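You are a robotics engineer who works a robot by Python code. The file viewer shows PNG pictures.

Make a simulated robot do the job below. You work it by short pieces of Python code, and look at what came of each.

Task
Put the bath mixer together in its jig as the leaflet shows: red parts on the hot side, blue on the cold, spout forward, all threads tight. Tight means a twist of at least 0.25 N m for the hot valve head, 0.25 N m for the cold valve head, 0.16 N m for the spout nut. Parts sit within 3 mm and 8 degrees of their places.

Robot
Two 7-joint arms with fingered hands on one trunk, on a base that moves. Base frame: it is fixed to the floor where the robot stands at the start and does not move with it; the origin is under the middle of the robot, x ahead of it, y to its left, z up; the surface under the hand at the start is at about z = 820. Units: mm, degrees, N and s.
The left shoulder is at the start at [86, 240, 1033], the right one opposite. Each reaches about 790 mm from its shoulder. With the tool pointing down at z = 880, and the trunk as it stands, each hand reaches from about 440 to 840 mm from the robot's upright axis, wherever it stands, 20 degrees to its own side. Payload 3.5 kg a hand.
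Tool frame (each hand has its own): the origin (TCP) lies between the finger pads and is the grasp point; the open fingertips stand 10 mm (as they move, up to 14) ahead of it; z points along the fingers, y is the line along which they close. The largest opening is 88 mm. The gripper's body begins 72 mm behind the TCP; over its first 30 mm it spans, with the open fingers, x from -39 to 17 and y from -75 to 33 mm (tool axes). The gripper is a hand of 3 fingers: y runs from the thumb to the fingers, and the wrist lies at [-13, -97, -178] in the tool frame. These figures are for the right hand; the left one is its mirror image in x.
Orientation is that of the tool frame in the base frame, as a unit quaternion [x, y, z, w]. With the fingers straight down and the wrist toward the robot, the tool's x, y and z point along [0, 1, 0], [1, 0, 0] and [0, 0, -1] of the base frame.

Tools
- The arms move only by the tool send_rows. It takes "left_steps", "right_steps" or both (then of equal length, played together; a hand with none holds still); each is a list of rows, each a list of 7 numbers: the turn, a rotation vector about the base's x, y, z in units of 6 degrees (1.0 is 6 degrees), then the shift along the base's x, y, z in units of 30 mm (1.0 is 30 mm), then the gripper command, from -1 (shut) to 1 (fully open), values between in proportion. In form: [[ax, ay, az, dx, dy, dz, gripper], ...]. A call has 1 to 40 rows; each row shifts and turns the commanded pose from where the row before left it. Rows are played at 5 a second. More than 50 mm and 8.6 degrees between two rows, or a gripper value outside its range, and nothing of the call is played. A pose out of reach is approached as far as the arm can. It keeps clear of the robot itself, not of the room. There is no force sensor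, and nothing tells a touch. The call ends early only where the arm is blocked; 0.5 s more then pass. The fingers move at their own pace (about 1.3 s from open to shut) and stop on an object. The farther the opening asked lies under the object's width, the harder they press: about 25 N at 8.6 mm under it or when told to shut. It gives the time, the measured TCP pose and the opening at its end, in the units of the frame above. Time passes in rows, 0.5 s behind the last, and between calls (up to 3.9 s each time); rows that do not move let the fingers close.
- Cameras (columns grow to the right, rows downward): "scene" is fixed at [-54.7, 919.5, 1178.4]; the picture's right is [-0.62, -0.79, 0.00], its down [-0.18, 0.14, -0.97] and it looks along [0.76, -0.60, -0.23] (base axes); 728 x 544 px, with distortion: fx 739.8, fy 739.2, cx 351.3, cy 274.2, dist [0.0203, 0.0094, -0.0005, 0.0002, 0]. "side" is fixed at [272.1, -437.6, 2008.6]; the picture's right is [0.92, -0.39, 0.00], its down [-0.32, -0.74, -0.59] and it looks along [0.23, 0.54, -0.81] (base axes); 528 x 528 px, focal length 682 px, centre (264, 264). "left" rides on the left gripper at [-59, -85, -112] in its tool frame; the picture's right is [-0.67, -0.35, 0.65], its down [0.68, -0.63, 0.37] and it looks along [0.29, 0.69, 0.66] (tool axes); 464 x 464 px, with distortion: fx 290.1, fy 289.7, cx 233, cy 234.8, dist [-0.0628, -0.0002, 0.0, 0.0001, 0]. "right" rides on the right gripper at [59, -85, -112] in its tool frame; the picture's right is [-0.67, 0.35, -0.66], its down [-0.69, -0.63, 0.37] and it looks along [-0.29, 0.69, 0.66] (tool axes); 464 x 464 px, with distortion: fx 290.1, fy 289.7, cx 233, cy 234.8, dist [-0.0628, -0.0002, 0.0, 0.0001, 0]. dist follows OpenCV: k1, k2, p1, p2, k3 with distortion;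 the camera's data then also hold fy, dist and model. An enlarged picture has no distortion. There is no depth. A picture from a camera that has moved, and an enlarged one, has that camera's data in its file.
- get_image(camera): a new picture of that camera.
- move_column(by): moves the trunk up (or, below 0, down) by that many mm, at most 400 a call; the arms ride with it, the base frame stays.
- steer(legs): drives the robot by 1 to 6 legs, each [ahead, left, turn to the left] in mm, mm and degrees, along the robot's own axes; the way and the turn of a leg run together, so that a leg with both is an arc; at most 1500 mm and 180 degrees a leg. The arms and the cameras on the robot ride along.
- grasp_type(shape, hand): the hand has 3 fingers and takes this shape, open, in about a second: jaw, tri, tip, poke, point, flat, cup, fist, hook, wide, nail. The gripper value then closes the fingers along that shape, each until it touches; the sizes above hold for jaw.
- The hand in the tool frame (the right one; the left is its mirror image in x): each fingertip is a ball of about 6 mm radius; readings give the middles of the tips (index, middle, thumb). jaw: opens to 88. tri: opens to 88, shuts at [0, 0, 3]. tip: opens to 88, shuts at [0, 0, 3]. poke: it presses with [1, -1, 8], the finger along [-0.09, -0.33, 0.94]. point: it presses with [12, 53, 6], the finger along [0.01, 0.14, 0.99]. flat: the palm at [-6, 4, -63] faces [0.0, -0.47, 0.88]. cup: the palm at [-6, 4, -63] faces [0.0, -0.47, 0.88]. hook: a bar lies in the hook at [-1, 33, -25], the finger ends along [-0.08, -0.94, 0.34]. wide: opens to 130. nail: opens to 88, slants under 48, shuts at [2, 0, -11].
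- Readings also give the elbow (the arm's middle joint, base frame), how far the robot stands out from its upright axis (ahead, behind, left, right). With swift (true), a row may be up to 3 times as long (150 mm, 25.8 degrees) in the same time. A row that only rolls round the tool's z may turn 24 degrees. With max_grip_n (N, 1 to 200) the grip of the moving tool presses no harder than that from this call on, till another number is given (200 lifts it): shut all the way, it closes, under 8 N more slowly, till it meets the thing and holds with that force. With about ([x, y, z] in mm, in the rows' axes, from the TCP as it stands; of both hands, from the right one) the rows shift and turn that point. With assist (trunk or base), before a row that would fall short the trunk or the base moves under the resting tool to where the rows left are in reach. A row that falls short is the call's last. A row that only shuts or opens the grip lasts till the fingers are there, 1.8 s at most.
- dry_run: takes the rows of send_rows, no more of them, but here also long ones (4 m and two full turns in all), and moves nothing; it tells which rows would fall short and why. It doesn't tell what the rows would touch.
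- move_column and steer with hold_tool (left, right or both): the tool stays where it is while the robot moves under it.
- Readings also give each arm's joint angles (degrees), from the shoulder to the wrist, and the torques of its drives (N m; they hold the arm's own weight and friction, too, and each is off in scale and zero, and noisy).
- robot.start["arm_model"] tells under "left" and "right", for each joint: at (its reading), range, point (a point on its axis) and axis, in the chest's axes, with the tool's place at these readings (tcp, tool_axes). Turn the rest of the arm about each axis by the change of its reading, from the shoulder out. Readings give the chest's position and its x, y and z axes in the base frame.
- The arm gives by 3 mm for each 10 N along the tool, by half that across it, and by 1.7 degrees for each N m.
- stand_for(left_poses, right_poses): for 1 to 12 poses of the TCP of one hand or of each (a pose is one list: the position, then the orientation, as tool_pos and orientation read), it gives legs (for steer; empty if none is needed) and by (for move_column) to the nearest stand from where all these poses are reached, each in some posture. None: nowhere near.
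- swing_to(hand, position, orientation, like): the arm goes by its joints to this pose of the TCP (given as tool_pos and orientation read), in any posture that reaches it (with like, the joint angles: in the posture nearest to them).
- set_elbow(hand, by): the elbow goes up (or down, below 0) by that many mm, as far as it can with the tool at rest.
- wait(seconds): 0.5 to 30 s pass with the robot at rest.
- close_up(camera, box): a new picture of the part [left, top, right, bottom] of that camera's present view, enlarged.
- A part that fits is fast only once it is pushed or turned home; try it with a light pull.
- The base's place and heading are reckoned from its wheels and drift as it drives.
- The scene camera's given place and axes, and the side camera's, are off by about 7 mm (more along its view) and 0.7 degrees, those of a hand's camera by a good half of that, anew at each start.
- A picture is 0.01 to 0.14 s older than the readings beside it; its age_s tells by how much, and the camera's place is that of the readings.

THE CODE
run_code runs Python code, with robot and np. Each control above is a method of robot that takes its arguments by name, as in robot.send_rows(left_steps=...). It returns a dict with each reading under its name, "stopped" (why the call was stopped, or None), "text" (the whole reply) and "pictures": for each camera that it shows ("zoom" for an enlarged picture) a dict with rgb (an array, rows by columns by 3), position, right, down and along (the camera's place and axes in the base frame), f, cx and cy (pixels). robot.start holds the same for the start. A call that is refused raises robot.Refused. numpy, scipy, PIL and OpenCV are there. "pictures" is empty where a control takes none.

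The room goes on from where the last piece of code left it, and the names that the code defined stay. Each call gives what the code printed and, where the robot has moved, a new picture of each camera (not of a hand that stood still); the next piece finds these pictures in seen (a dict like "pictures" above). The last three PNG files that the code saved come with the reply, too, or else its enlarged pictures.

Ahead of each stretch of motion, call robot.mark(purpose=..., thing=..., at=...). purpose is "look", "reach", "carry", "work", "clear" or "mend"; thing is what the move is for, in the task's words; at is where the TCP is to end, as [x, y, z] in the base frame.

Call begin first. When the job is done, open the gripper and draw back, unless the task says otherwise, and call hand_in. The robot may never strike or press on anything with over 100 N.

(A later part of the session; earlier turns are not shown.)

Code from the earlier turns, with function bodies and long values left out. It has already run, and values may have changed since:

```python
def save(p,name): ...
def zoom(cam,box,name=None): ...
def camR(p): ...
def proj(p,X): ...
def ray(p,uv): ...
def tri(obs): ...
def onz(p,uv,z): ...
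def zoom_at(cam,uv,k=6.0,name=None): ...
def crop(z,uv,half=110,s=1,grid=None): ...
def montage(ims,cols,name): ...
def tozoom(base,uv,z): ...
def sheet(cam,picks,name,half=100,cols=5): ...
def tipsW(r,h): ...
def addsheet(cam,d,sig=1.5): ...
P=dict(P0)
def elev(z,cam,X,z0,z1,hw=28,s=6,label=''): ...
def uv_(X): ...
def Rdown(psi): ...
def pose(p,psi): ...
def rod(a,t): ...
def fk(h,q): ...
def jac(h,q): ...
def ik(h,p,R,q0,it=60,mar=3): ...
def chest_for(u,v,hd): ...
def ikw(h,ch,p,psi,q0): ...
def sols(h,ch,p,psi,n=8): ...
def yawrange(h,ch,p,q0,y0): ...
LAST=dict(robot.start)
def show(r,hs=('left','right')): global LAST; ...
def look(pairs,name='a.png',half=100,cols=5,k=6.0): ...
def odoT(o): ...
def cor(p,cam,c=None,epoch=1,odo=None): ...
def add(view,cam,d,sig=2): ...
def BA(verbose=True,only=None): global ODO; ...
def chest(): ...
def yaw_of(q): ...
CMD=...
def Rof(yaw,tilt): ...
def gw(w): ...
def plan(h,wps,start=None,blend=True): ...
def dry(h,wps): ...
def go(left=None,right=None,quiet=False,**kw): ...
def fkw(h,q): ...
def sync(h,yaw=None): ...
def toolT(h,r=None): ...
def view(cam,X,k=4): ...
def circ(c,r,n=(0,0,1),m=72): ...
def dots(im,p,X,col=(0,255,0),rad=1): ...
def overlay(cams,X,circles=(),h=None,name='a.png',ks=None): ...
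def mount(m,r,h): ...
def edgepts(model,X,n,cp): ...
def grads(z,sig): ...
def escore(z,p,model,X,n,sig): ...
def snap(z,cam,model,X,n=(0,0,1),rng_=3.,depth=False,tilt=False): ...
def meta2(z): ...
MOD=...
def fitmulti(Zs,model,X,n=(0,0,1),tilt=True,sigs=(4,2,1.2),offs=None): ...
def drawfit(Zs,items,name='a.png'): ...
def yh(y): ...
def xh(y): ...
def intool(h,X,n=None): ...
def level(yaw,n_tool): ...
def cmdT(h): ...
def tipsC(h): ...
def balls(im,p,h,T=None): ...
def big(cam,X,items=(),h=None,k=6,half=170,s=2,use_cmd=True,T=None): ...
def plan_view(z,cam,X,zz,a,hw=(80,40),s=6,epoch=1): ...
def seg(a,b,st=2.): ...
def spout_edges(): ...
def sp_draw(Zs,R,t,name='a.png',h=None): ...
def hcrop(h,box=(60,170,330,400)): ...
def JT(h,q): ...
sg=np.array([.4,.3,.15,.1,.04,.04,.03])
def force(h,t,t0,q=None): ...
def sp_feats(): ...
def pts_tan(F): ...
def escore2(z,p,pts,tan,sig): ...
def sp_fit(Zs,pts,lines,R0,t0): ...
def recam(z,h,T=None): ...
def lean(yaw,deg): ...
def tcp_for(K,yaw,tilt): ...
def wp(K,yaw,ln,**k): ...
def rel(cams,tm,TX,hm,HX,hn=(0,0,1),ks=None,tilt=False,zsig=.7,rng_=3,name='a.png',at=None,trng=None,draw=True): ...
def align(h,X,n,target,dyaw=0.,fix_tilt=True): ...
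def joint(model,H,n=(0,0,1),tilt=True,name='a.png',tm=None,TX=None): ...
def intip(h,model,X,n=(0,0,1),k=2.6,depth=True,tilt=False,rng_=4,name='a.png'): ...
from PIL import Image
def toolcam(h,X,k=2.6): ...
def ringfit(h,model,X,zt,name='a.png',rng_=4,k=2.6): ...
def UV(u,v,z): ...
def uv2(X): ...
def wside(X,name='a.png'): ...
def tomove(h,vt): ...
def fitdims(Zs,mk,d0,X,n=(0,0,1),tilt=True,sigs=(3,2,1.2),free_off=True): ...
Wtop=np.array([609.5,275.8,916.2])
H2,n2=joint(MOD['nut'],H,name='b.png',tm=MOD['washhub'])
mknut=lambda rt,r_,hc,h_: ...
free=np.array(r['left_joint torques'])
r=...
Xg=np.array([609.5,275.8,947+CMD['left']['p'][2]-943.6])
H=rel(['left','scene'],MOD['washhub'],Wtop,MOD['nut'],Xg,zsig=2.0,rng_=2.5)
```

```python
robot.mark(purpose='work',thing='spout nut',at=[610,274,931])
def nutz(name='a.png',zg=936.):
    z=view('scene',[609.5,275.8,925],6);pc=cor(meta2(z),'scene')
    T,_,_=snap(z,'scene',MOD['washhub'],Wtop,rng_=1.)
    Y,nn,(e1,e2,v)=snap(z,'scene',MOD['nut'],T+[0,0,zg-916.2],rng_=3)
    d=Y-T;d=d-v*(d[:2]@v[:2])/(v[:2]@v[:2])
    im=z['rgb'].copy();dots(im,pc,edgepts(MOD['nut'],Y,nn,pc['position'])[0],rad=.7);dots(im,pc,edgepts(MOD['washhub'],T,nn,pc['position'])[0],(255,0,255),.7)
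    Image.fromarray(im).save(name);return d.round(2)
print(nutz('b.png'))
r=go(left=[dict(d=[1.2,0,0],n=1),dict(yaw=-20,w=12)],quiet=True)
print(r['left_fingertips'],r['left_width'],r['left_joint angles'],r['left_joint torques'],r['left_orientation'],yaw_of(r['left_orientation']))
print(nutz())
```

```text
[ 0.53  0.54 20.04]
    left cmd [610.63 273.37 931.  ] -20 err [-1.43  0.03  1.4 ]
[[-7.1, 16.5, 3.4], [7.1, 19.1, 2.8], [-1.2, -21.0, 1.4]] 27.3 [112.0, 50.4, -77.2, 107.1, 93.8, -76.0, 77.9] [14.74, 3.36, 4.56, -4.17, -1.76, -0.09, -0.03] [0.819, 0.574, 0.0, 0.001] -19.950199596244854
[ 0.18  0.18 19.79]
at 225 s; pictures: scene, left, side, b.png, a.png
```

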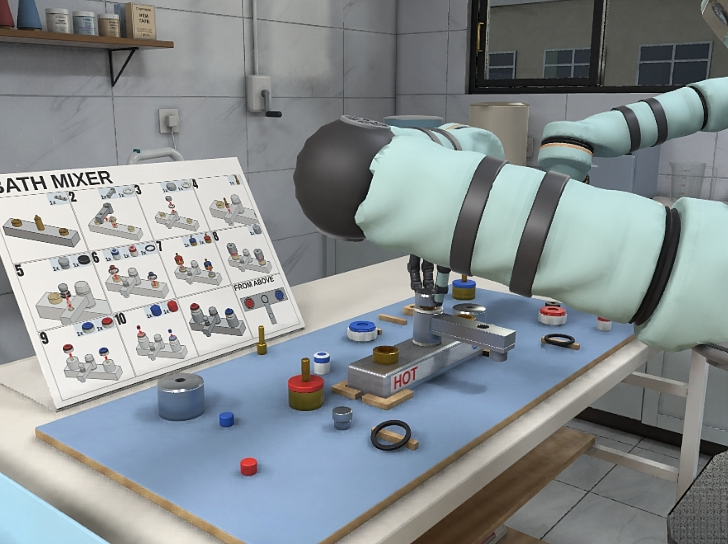

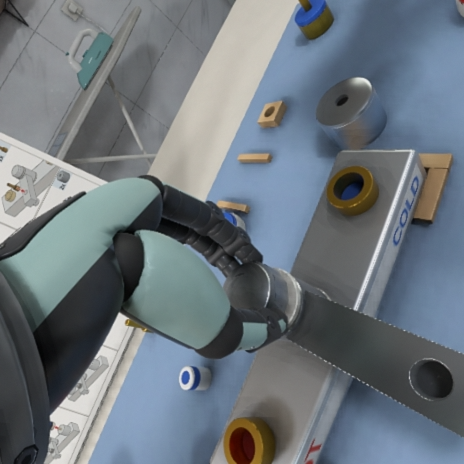

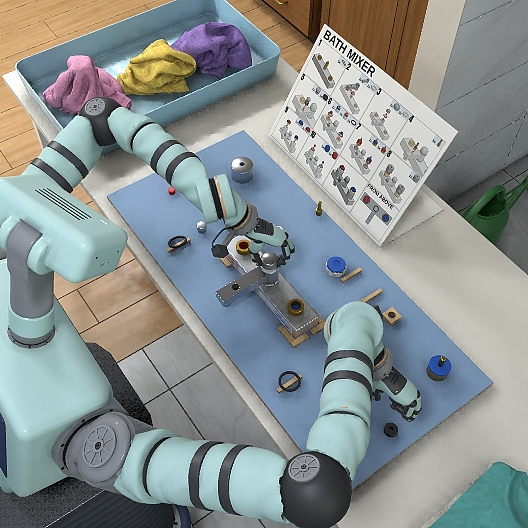

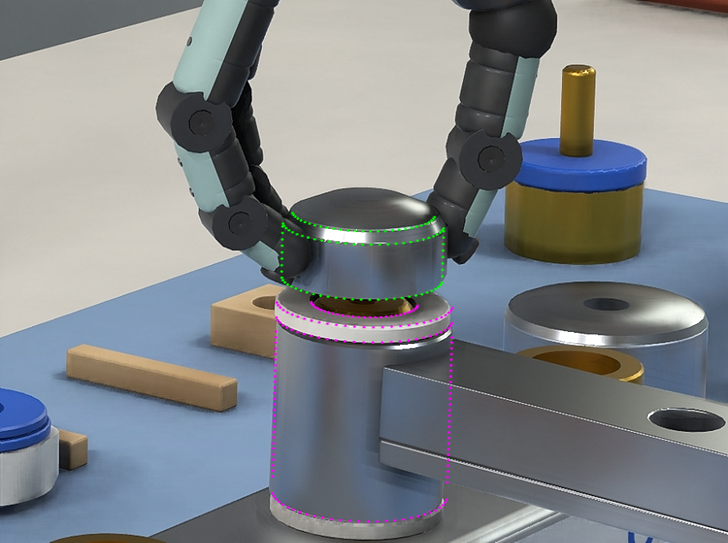

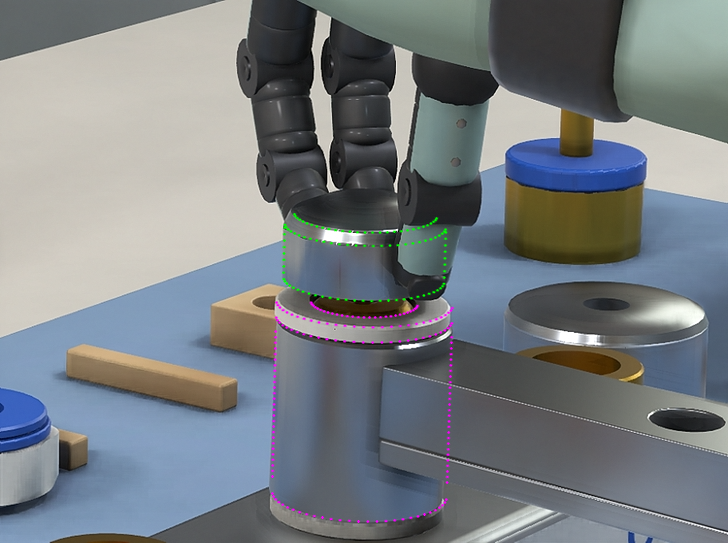

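```python
def orbit(h,axis,a,y1,z1=None,w=14,g=None,blend=2):
    y0=CMD[h]['yaw'];z0=CMD[h]['p'][2];z1=z0 if z1 is None else z1;n=int(np.ceil(abs(y1-y0)/w));out=[]
    pos=lambda y:np.array(axis[:2])-(a[0]*xh(y)+a[1]*yh(y))[:2]
    e0=CMD[h]['p'][:2]-pos(y0)
    for i in range(1,n+1):
        y=y0+(y1-y0)*i/n;q=dict(p=[*(pos(y)+e0*max(0,1-i/blend)),z0+(z1-z0)*i/n],yaw=y,n=1)
        if g is not None:q['g']=g
        out.append(q)
    return out
aL=(1.4,2.1);AX=[609.5,275.8]
r=go(left=orbit('left',AX,aL,-112,930.8),quiet=True,swift=True)
print(r['left_fingertips'],r['left_width'],r['left_joint angles'],r['left_joint torques'],yaw_of(r['left_orientation']))
print(nutz())
```

```text
left cmd [608.99 278.27 930.8 ] -112.0 err [-1.49 -0.57  1.5 ]
[[-6.7, 18.1, 2.9], [7.1, 19.8, 3.3], [-2.0, -19.2, 2.8]] 27.1 [100.8, 35.8, -58.3, 68.6, 153.5, -107.9, -32.7] [17.27, 2.71, 3.97, -0.32, -0.19, 0.44, -0.19] -111.90129362759544
[ 3.92  3.99 15.37]
at 227 s; pictures: scene, left, side, a.png
```

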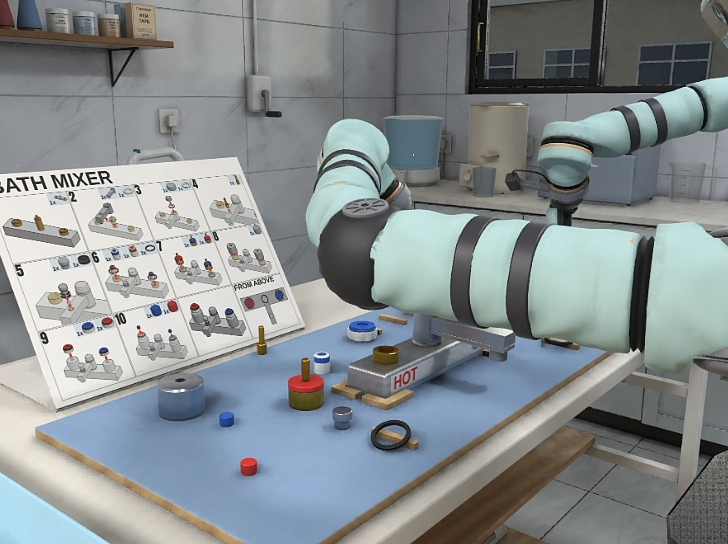

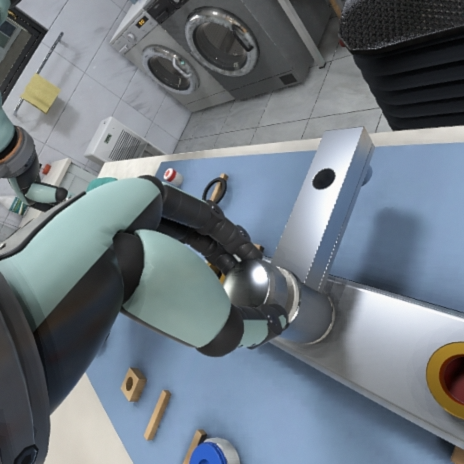

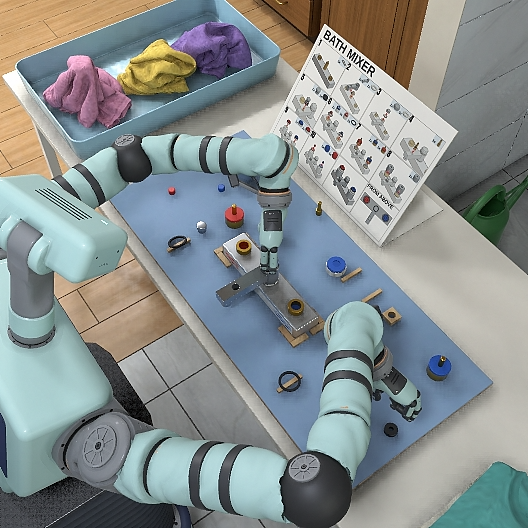

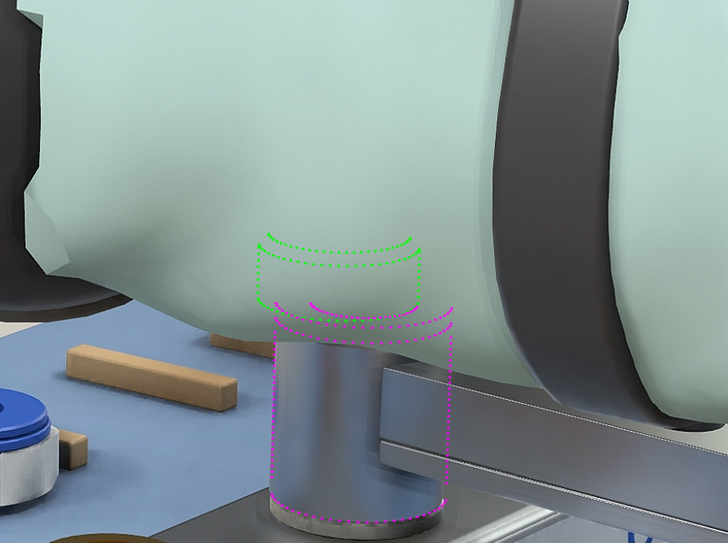

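```python
r=go(left=[dict(g=gw(46),n=1)]+orbit('left',AX,aL,65,931.6,w=22),quiet=True,swift=True)
print(r['time_s'],r['left_fingertips'],r['left_width'],r['left_joint angles'],r['left_joint torques'])
free65=np.array(r['left_joint torques'])
print(nutz())
print(intip('left',MOD['nut'],[609.5,275.8,935.5],name='b.png'))
```

```text
left cmd [609.88 273.31 931.6 ] 65.0 err [ 0.62 -0.41 -0.5 ]
230.7 [[-7.2, 28.8, 3.2], [7.4, 28.8, 2.9], [0.2, -30.1, 3.4]] 44.8 [139.2, 25.2, -107.8, 84.7, 135.2, -109.6, 167.1] [15.09, 4.15, 2.64, -4.3, -0.29, -0.21, 0.05]
[ 0.19  0.2  19.45]
(array([ 1.7 ,  3.72, -4.03]), array([-0.,  0., -1.]), array([0.39, 0.56, 0.73]))
at 231 s; pictures: scene, left, side, a.png, b.png
```

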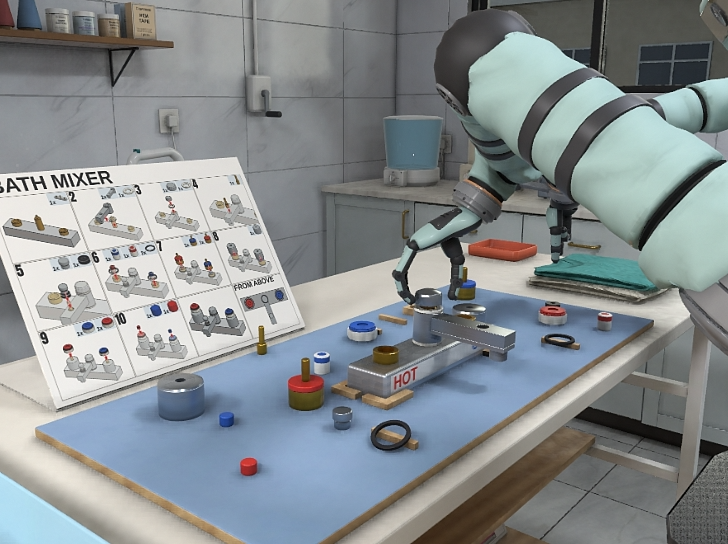

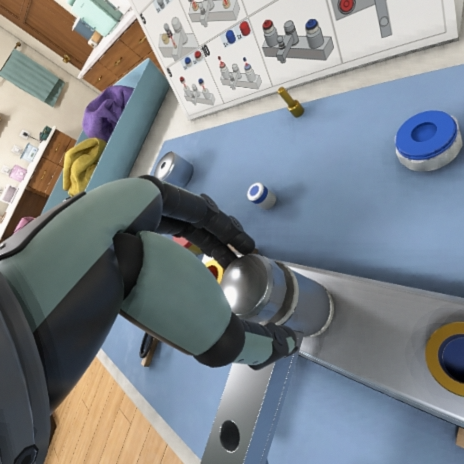

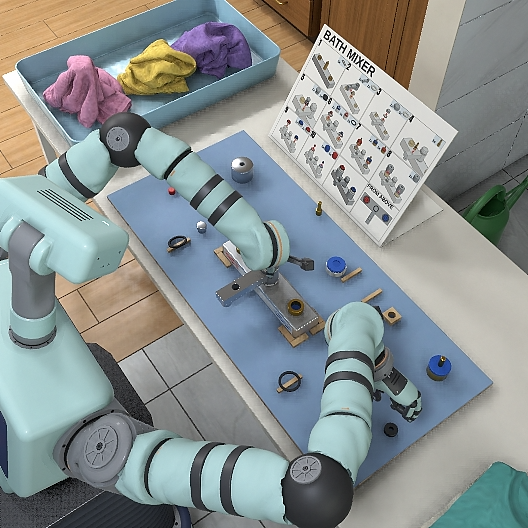

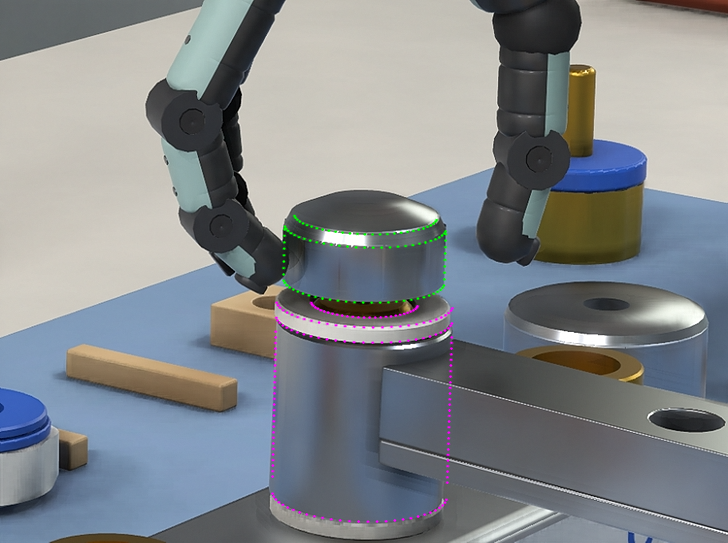

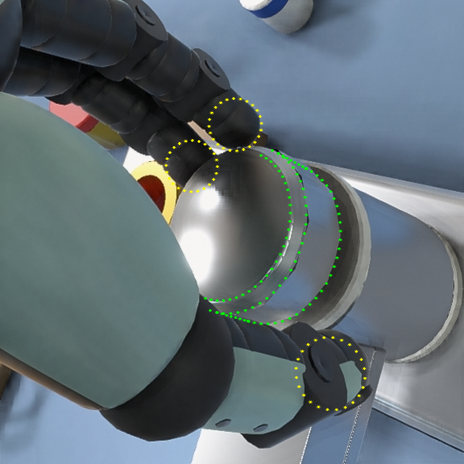

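```python
aL=(1.3,1.6)
hz=19.45
def wrench(h,t,t0,q=None):
    A=JT(h,q or LAST[h+'_joint angles']);d=np.array(t)-t0;return np.linalg.lstsq(A/sg[:,None],d/sg,rcond=None)[0]
def nutstroke(hz):
    zc=916.2+hz-4.0
    r=go(left=[dict(p=[*(np.array(AX)-(aL[0]*xh(65)+aL[1]*yh(65))[:2]),zc],g=-1,gnow=1,n=1,hold=1)]+orbit('left',AX,aL,-112,zc-.7),quiet=True,swift=True)
    print(r['time_s'],r['left_fingertips'],r['left_width'],r['left_joint torques'],round(yaw_of(r['left_orientation']),1));return r
def nutback(hz):
    r=go(left=[dict(g=gw(46),n=1)]+orbit('left',AX,aL,65,916.2+hz-4.0,w=22),quiet=True,swift=True)
    return nutz(zg=916.2+hz)[2]
for i in range(3):
    r=nutstroke(hz);tp=np.array(r['left_fingertips']);tw=(tp[0,0]+tp[1,0])/2-tp[2,0]
    print('twist',tw)
    if abs(tw)>4.5: break
    h2=nutback(hz-.6);print('height',h2)
    if hz-h2<.3: hz=h2;break
    hz=h2
```

```text
left cmd [608.89 277.77 930.95] -112.0 err [-0.19  1.03  0.45]
234.8 [[-7.6, 19.2, 3.7], [6.8, 22.0, 2.7], [-0.5, -17.9, 2.5]] 26.2 [18.33, 2.44, 4.63, 0.57, 0.31, 0.73, -0.13] -112.1
twist 0.10000000000000009
    left cmd [610.   273.8  931.05] 65.0 err [ 1.4  -0.6   0.25]
height 18.85
    left cmd [608.89 277.77 930.35] -112.0 err [-0.69  2.23  0.25]
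242.5 [[-8.5, 19.0, 2.9], [8.1, 21.6, 2.4], [-0.2, -18.6, 2.2]] 27.1 [18.11, 2.89, 4.27, -0.9, -0.48, 0.59, -0.2] -111.8
twist -1.6653345369377348e-16
    left cmd [610.   273.8  930.45] 65.0 err [ 1.9  -0.5   0.65]
height 18.3
    left cmd [608.89 277.77 929.8 ] -112.0 err [-0.59  1.13 -0.5 ]
249.9 [[-8.1, 19.2, 3.0], [8.6, 20.8, 2.4], [-1.6, -18.0, 2.6]] 27.6 [18.95, 3.19, 4.43, -0.94, -0.27, 0.44, -0.12] -112.3
twist 1.85
    left cmd [610.  273.8 929.9] 65.0 err [ 1.8 -0.8 -0.8]
height 17.67
at 253 s; pictures: scene, side, a.png
```

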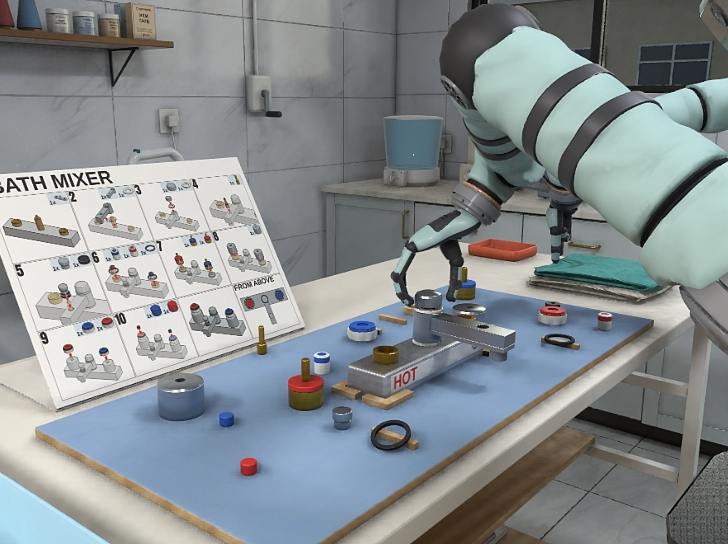

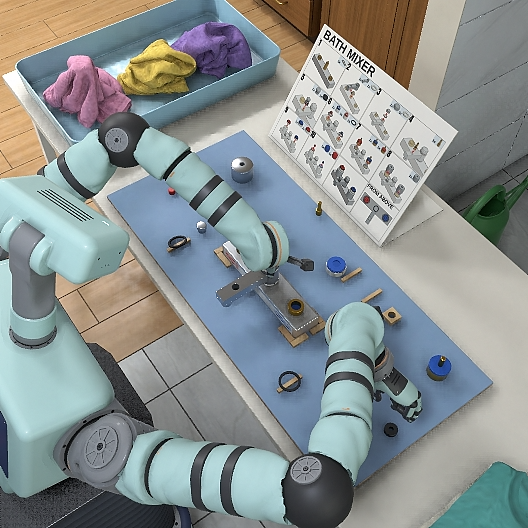

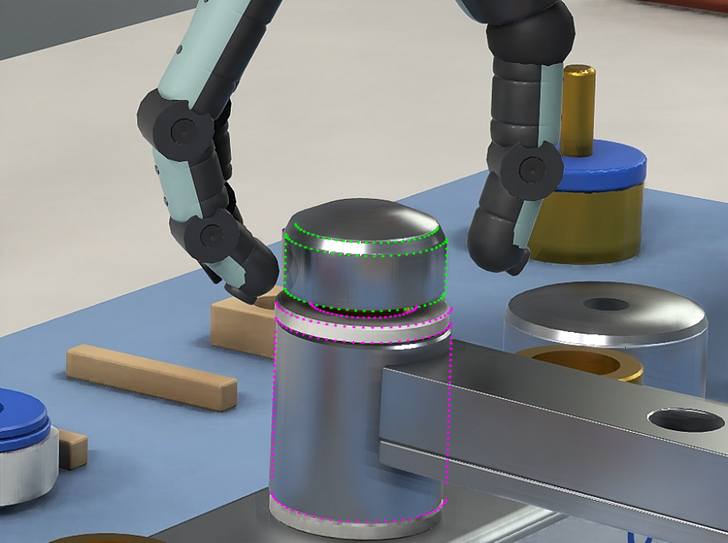

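```python
for i in range(3):
    r=nutstroke(hz);tp=np.array(r['left_fingertips']);tw=(tp[0,0]+tp[1,0])/2-tp[2,0]
    print('twist',tw)
    if abs(tw)>4.5 or r['left_width']<24: break
    h2=nutback(hz-.6);print('height',h2)
    if hz-h2<.4: hz=h2;break
    hz=h2
```

```text
left cmd [608.89 277.77 929.17] -112.0 err [-1.09  0.33 -0.87]
257.5 [[-8.4, 18.8, 2.8], [8.1, 20.9, 2.8], [-1.6, -19.1, 2.7]] 28.6 [17.16, 3.74, 3.72, -0.48, -0.52, 0.04, -0.05] -112.1
twist 1.4499999999999997
    left cmd [610.   273.8  929.27] 65.0 err [-0.3   1.   -1.07]
height 17.07
    left cmd [608.89 277.77 928.57] -112.0 err [-0.79 -1.47 -0.97]
265.4 [[-8.1, 18.2, 3.2], [7.4, 20.2, 2.4], [-2.1, -19.9, 2.6]] 26.9 [17.44, 3.29, 3.61, -1.57, -0.64, 0.15, -0.15] -111.8
twist 1.7500000000000004
    left cmd [610.   273.8  928.67] 65.0 err [ 1.2   0.6  -2.37]
height 17.35
at 269 s; pictures: scene, side, a.png
```

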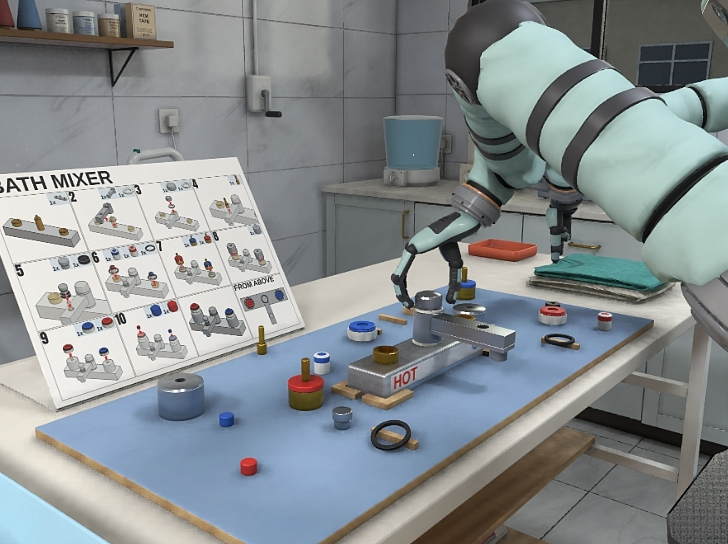

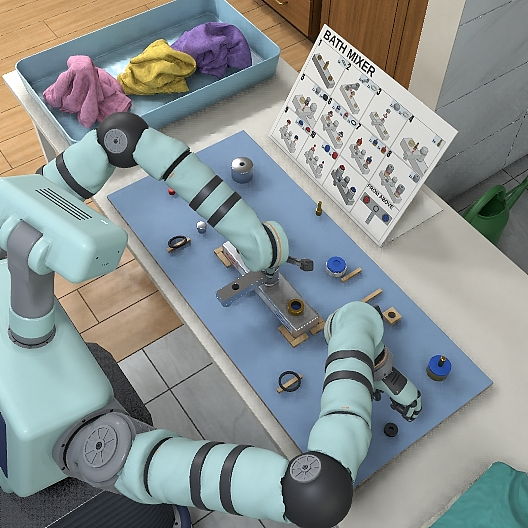

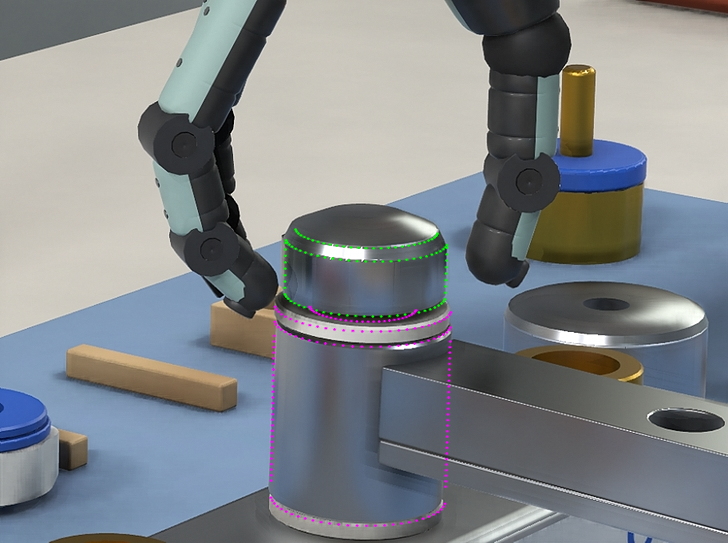

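```python
TREF=Wtop+np.array([0.19,-0.37,1.4])
def nutz(name='a.png',zg=936.):
    z=view('scene',[609.5,275.8,925],6);pc=cor(meta2(z),'scene');T=TREF
    Y,nn,(e1,e2,v)=snap(z,'scene',MOD['nut'],T+[0,0,zg-916.2],rng_=1.2)
    d=Y-T;d=d-v*(d[:2]@v[:2])/(v[:2]@v[:2])
    im=z['rgb'].copy();dots(im,pc,edgepts(MOD['nut'],Y,nn,pc['position'])[0][::2],rad=.7)
    Image.fromarray(im).save(name);return d.round(2)
hz=nutz(zg=916.2+16.5)[2];print(hz)
for i in range(2):
    r=nutstroke(hz+1);tp=np.array(r['left_fingertips']);tw=(tp[0,0]+tp[1,0])/2-tp[2,0]
    print('twist',tw)
    if abs(tw)>4.5 or r['left_width']<24: break
    h2=nutback(hz+.4);print('height',h2)
    if hz-h2<.4: hz=h2;break
    hz=h2
```

```text
16.35
    left cmd [608.89 277.77 928.85] -112.0 err [-0.99  0.83 -1.95]
273.4 [[-7.6, 17.9, 2.8], [8.1, 21.7, 3.0], [-0.7, -20.1, 2.0]] 26.2 [18.14, 3.4, 4.0, -1.55, -0.37, 0.21, -0.18] -112.1
twist 0.95
    left cmd [610.   273.8  928.95] 65.0 err [ 1.4   1.4  -1.05]
height 15.77
    left cmd [608.89 277.77 928.27] -112.0 err [ 0.91 -0.97  0.13]
281.3 [[-8.5, 18.0, 2.5], [7.4, 20.0, 3.1], [-2.5, -20.2, 2.7]] 25.3 [16.6, 4.39, 3.69, -0.98, -0.53, -0.24, -0.18] -112.4
twist 1.9500000000000002
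    left cmd [610.   273.8  928.37] 65.0 err [ 1.5   1.1  -3.77]
height 15.18
at 285 s; pictures: scene, side, a.png
```

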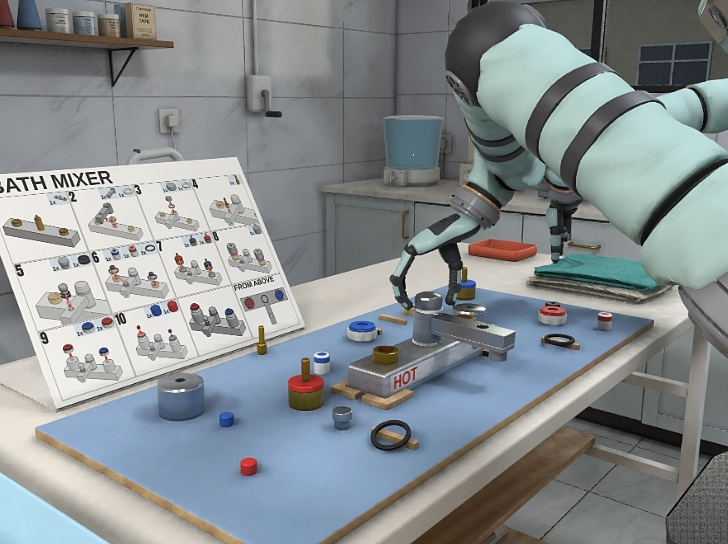

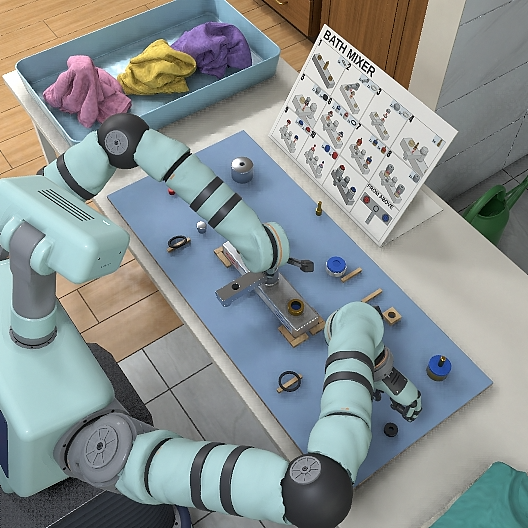

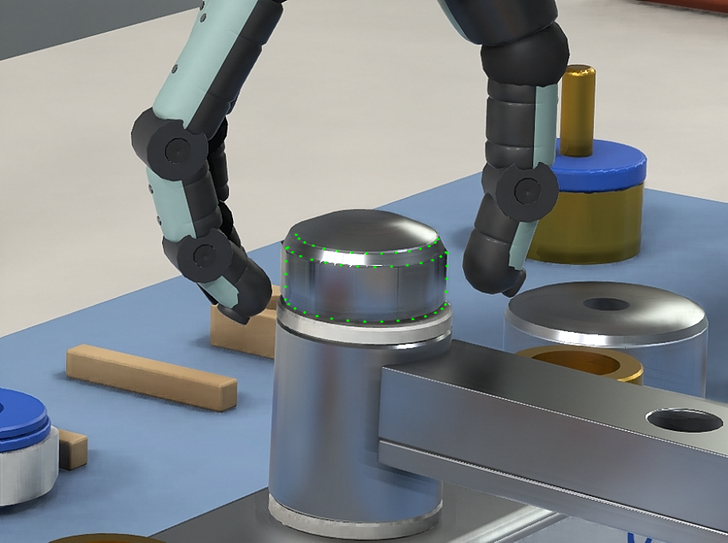

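```python
def twist(r,h):
    tp=np.array(r[h+'_fingertips']);return round((tp[0,0]+tp[1,0])/2-tp[2,0],1)
zc=930.0
r=go(left=[dict(p=[*(np.array(AX)-(aL[0]*xh(65)+aL[1]*yh(65))[:2]),zc],g=-1,gnow=1,n=1,hold=1)]+orbit('left',AX,aL,8,zc-.2),quiet=True,swift=True)
print(r['left_fingertips'],twist(r,'left'),r['left_width'],r['left_joint torques'],round(yaw_of(r['left_orientation']),1),nutz(zg=931.2))
for y1 in(-52,-112):
    if abs(twist(r,'left'))>4.5: break
    r=go(left=orbit('left',AX,aL,y1,CMD['left']['p'][2]-.2),quiet=True,swift=True)
    print(r['left_fingertips'],twist(r,'left'),r['left_width'],r['left_joint torques'],round(yaw_of(r['left_orientation']),1))
```

```text
left cmd [608.1  274.29 929.8 ] 8.0 err [ 2.4  -0.39 -2.9 ]
[[-6.8, 17.9, 2.5], [7.7, 19.0, 3.4], [-6.3, -18.8, 1.7]] 6.8 26.3 [14.33, 3.18, 4.07, -3.05, -0.43, -0.16, -0.22] 7.9 [ 0.29  0.29 14.59]
at 287 s; pictures: scene, left, side, a.png
```

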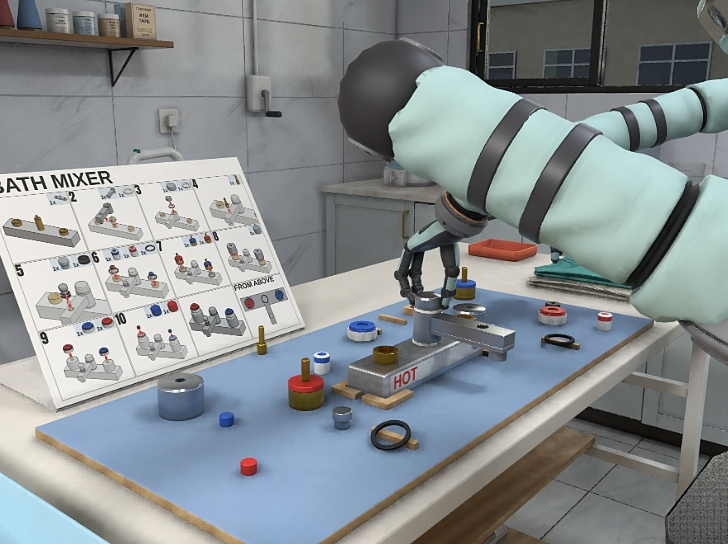

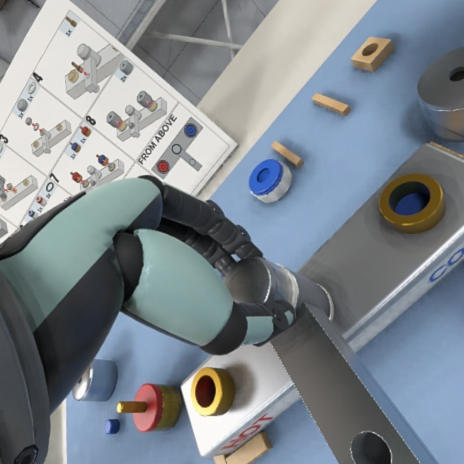

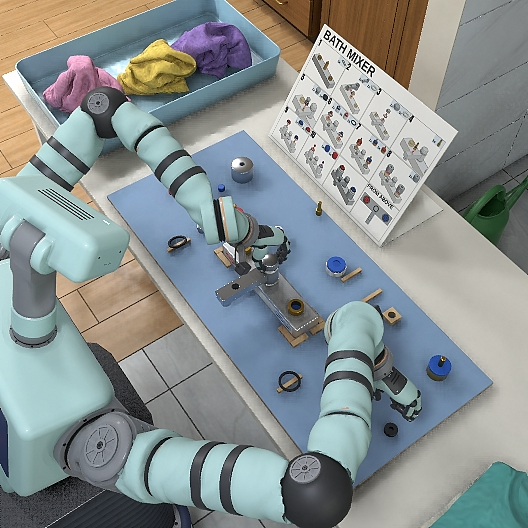

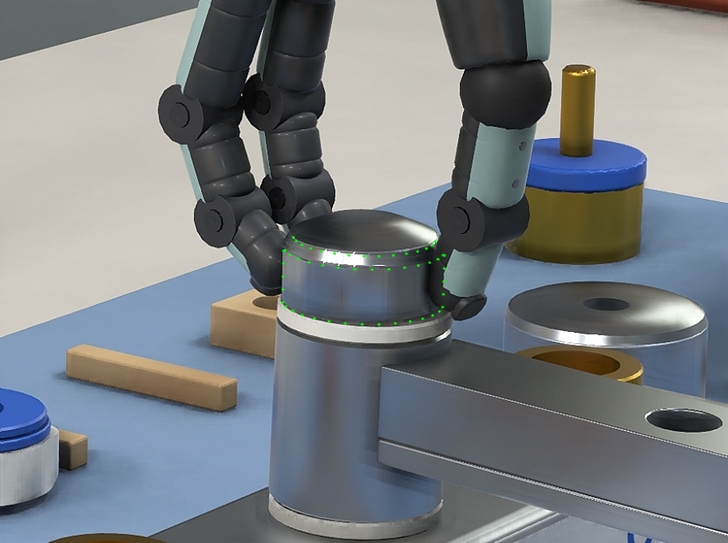

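```python
t_a=np.array(r['left_joint torques']);q_a=r['left_joint angles']
r=go(left=[dict(n=1)]+orbit('left',AX,aL,-12,CMD['left']['p'][2],w=7),quiet=True,max_grip_n=24)
t_b=np.array(r['left_joint torques'])
print(r['left_fingertips'],twist(r,'left'),r['left_width'],t_b,round(yaw_of(r['left_orientation']),1))
z=view('scene',[609.5,275.8,925],6);Image.fromarray(z['rgb']).save('b.png')
r=go(left=[dict(g=gw(46),n=1)],quiet=True)
t_0=np.array(r['left_joint torques']);print(t_0,round(yaw_of(r['left_orientation']),1))
print(wrench('left',t_b,t_0),sg);A=JT('left',r['left_joint angles']);print(A.round(2));print(np.sqrt(np.diag(np.linalg.inv((A/sg[:,None]).T@(A/sg[:,None])))))
print(nutz(zg=931))
```

```text
left cmd [607.66 274.86 929.8 ] -12.0 err [ 1.04 -0.56 -3.  ]
[[-6.9, 18.9, 3.5], [8.5, 18.6, 2.6], [-7.0, -18.6, 1.5]] 7.8 23.5 [14.62  3.48  4.13 -1.87 -0.42 -0.34 -0.49] -11.4
    left cmd [607.66 274.86 929.8 ] -12.0 err [ 0.44  1.34 -3.4 ]
[14.45  2.6   4.15 -2.39 -0.38  0.   -0.02] -12.1
[-2.51  3.67  1.49 -0.17 -0.12 -0.56] [0.4  0.3  0.15 0.1  0.04 0.04 0.03]
[[ 0.07 -0.12  0.44  0.12 -0.95 -0.29]
 [ 0.17  0.41  0.17 -0.2  -0.3   0.93]
 [ 0.02 -0.25  0.37 -0.75 -0.57 -0.34]
 [-0.33 -0.16 -0.12  0.22  0.28 -0.93]
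 [-0.16 -0.04 -0.07 -0.35  0.92  0.19]
 [-0.04 -0.18  0.01 -0.97  0.2  -0.13]
 [ 0.   -0.03  0.01 -0.6   0.12  0.79]]
[0.64 0.9  0.47 0.17 0.13 0.09]
[ 0.7   0.71 15.33]
at 290 s; pictures: scene, left, side, b.png, a.png
```

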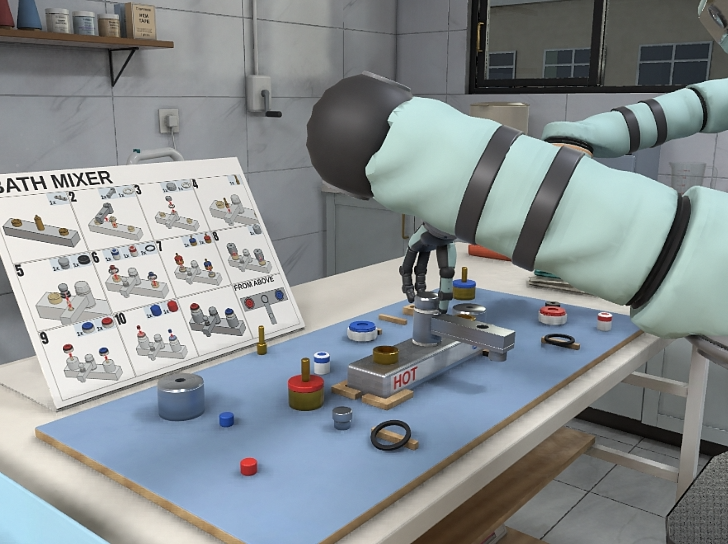

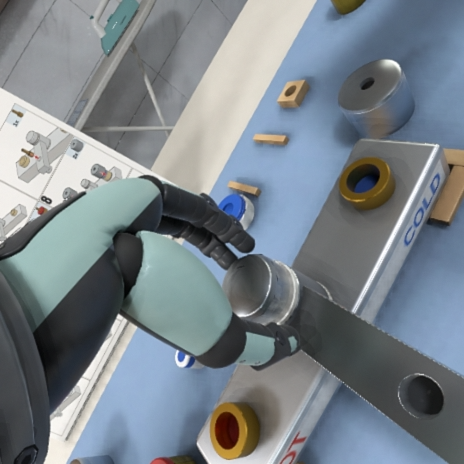

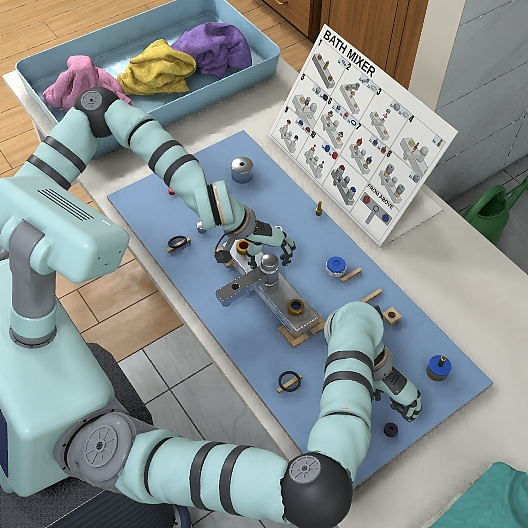

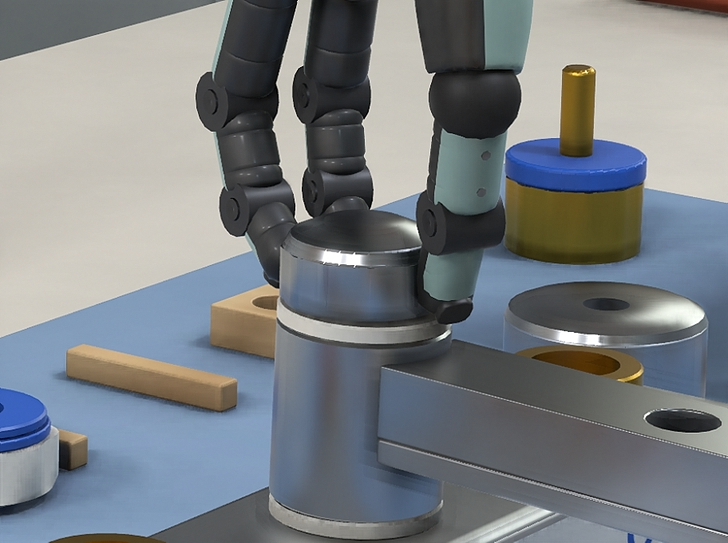

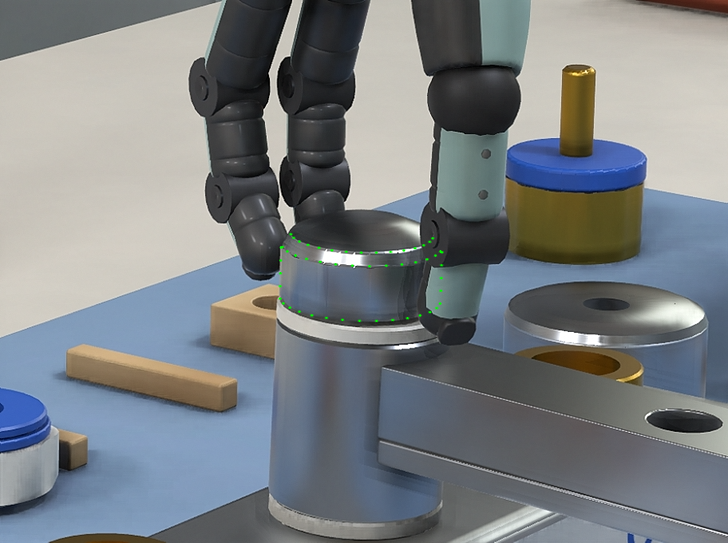

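```python
ch=chest();qL=np.array(LAST['left_joint angles']);qR=np.array(LAST['right_joint angles'])
SH=UV(-80,0,908.7);print(SH)
for nm,X in(('pin',[793.4,415.5,868]),('hole',SH+[0,0,20]),('knob',[536.3,472.4,850]),('oL',[472,457,845]),('cartB',[682.8,393.1,855]),('cold',[628.4,187.9,895]),('vhR',[610.6,467.3,850])):
    print(nm,yawrange('left',ch,X,qL,-12))
for nm,X in(('seal',[688.2,-94.4,843]),('hole',SH+[0,0,20]),('oR',[558.8,62.3,846]),('cartR',[564.4,-56,856]),('hot',[590.7,363.7,895]),('cold',[628.4,187.9,895]),('vhB',[828.9,-25.9,850])):
    print(nm,yawrange('right',ch,X,qR,-60))
z=view('scene',P['pin']-[0,0,20],6);Image.fromarray(z['rgb']).save('a.png')
z=view('side',SH,6);im=z['rgb'].copy();dots(im,cor(meta2(z),'side'),circ(SH,7.75,m=36));Image.fromarray(im).save('b.png')
```

```text
[531.31 259.05 908.7 ]
pin ([-32, 48], array([105.,  37., -81.,  48., 106., -58.,  27.]))
hole ([-132, 78], array([125.,  53., -89., 125.,  92., -77., 106.]))
knob ([-122, 78], array([102.,  87., -91., 127.,  78., -53.,  67.]))
oL ([-122, -12], array([ 108.,   93., -100.,  141.,   69.,  -54.,   79.]))
cartB ([-102, 98], array([105.,  56., -88.,  92.,  88., -57.,  61.]))
cold ([-132, 78], array([120.,  33., -89.,  95.,  90., -73.,  94.]))
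vhR ([-122, 98], array([103.,  75., -90., 110.,  85., -52.,  59.]))
seal ([-320, 20], array([ 119.,   79., -115.,  108., -140.,  101.,  -84.]))
hole ([-290, 70], array([ 135.,   25.,  -97.,   93., -123.,  133.,  -70.]))
oR ([-310, -10], array([ 123.,   58., -107.,  126., -135.,  120.,  -59.]))
cartR ([-310, -40], array([ 126.,   82., -116.,  136., -144.,  115.,  -70.]))
hot ([-70, 70], array([ 131.,   -1., -106.,   45., -122.,  131.,  -91.]))
cold ([-310, 60], array([ 128.,   36., -104.,   91., -128.,  123.,  -76.]))
vhB ([-90, 10], array([ 113.,   51., -110.,   60., -128.,   95., -102.]))
at 290 s; pictures: a.png, b.png
```

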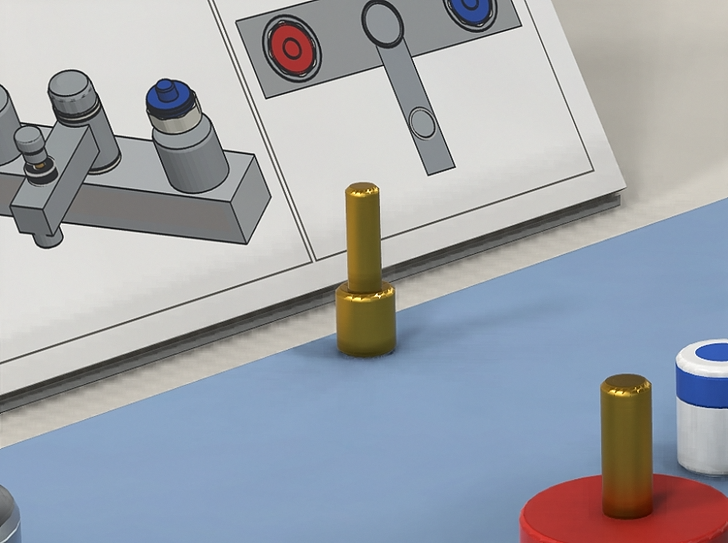

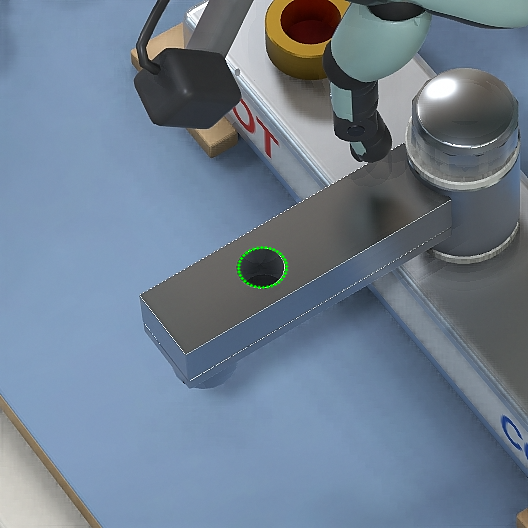

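```python
robot.mark(purpose='reach',thing='brass pin',at=[793,415,869])
r=robot.grasp_type(shape='tri',hand='right');CMD['right']['g']=1
r=go(left=[dict(d=[0,0,36],n=2,via=1),dict(p=[770,400,925],g=gw(28),via=1),dict(p=[793.4,415.5,895],n=1,via=1),dict(p=[793.4,415.5,869.5],n=2)],
     right=[dict(p=[688,-93,880],g=gw(42),yaw=-40,n=5,via=1),dict(p=[688,-93,849],n=3)],quiet=True,max_grip_n=200)
print(r['left_fingertips'],r['right_fingertips'],r['left_joint angles'])
MOD['pin']=[('c',0,3.1,'far'),('s',-2,-24,4),('s',-27,-38,7),('c',-39.2,7,'near')]
MOD['seal']=[('c',0,12.3,'far'),('c',0,4.5,'all'),('s',-1,-8,12.5),('c',-9,12.5,'near')]
print(intip('left',MOD['pin'],P['pin'],name=None));i1=intip.im
print(intip('right',MOD['seal'],P['seal'],name=None));montage([i1,intip.im],2,'a.png')
```

```text
left cmd [793.4 415.5 869.5] -12.0 err [ 0.4  0.4 -3. ]
    right cmd [688. -93. 849.] -40 err [ 0.6 -2.1  0.2]
[[-6.9, 20.3, 3.5], [7.1, 20.2, 3.4], [0.1, -19.8, 3.1]] [[7.0, 27.3, 3.5], [-7.1, 25.8, 3.4], [0.4, -28.2, 3.2]] [103.7, 37.3, -79.2, 49.3, 104.2, -59.3, 28.2]
(array([-0.6 ,  0.42, -4.34]), array([-0.,  0., -1.]), array([0.38, 0.56, 0.74]))
(array([-2.39,  1.16, 10.14]), array([ 0.,  0., -1.]), array([-0.39,  0.52,  0.76]))
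at 294 s; pictures: scene, right, left, side, a.png
```

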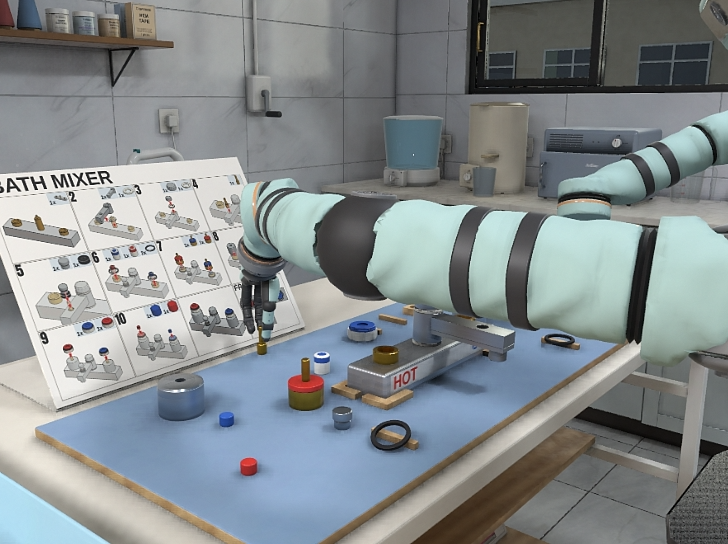

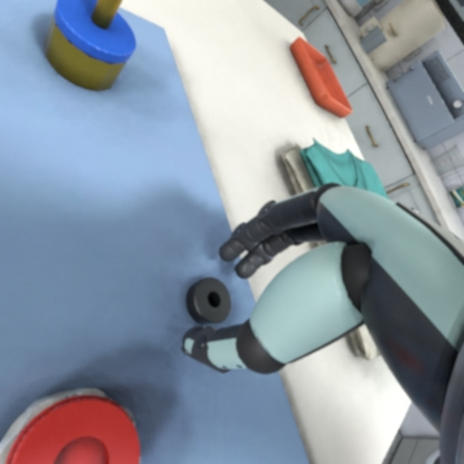

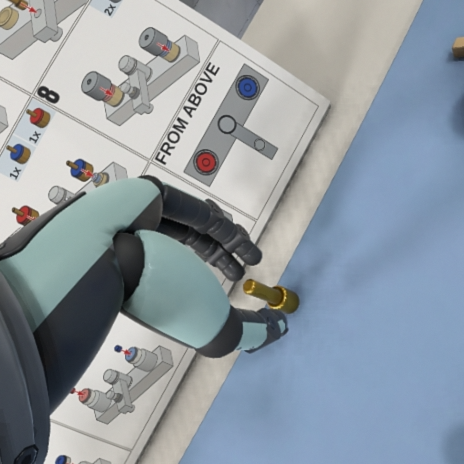

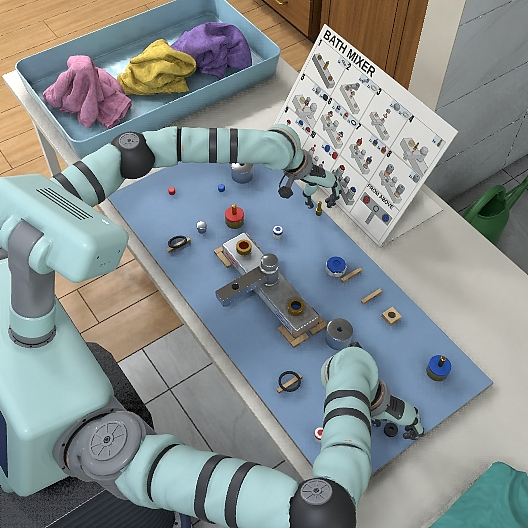

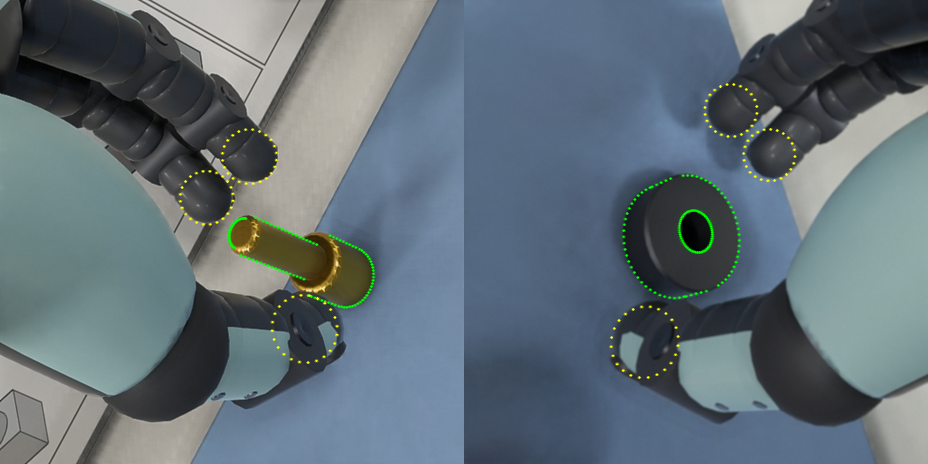

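```python
r=go(left=[dict(d=tomove('left',[-.6,-.8,0]),g=gw(16),n=2),dict(g=-1,n=1,hold=1)],
     right=[dict(d=tomove('right',[-.8,-1.6,0])+[0,0,-6.4],g=gw(33),n=2),dict(g=-1,n=1,hold=1)],quiet=True,max_grip_n=9)
print(r['left_fingertips'],r['left_width'],r['right_fingertips'],r['right_width'])
robot.mark(purpose='carry',thing='brass pin',at=[531,259,949])
r=go(left=[dict(d=[0,0,14],n=2)],right=[dict(d=[0,0,14],n=2)],quiet=True)
print(r['left_fingertips'],r['left_width'],r['right_fingertips'],r['right_width'])
p,R=cmdT('left');print(intip('left',MOD['pin'],p+R@[0,1,-4.3],name=None,tilt=True));i1=intip.im
MOD['seal']=[('c',0,12.,'far'),('c',0,4.4,'all'),('s',-1,-8,12.2),('c',-9,12.2,'near')]
p,R=cmdT('right');print(intip('right',MOD['seal'],p+R@[0,1,.5],name=None,tilt=True));montage([i1,intip.im],2,'a.png')
```

```text
left cmd [792.49 415.08 869.5 ] -12.0 err [ 0.81  1.12 -2.7 ]
    right cmd [686.26 -92.58 842.6 ] -40 err [ 0.64 -1.22  0.5 ]
[[-7.0, 0.6, 3.0], [7.7, 1.5, 1.9], [0.5, 0.2, 1.5]] 0.1 [[7.0, 14.8, 3.9], [-8.5, 14.3, 2.9], [1.4, -15.4, 3.5]] 17.0
    left cmd [792.49 415.08 883.5 ] -12.0 err [ 1.31  1.62 -2.  ]
    right cmd [686.26 -92.58 856.6 ] -40 err [ 1.64 -1.22 -0.1 ]
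[[-7.0, 0.6, 3.0], [7.7, 1.5, 1.9], [0.5, 0.2, 1.5]] 0.1 [[7.0, 14.8, 3.9], [-8.5, 14.3, 2.9], [1.4, -15.4, 3.5]] 17.0
(array([-1.92, -3.59, -3.12]), array([ 0.03, -0.01, -1.  ]), array([0.37, 0.56, 0.74]))
(array([0.3 , 1.47, 2.33]), array([ 0.03,  0.01, -1.  ]), array([-0.4 ,  0.53,  0.75]))
at 298 s; pictures: scene, right, left, side, a.png
```

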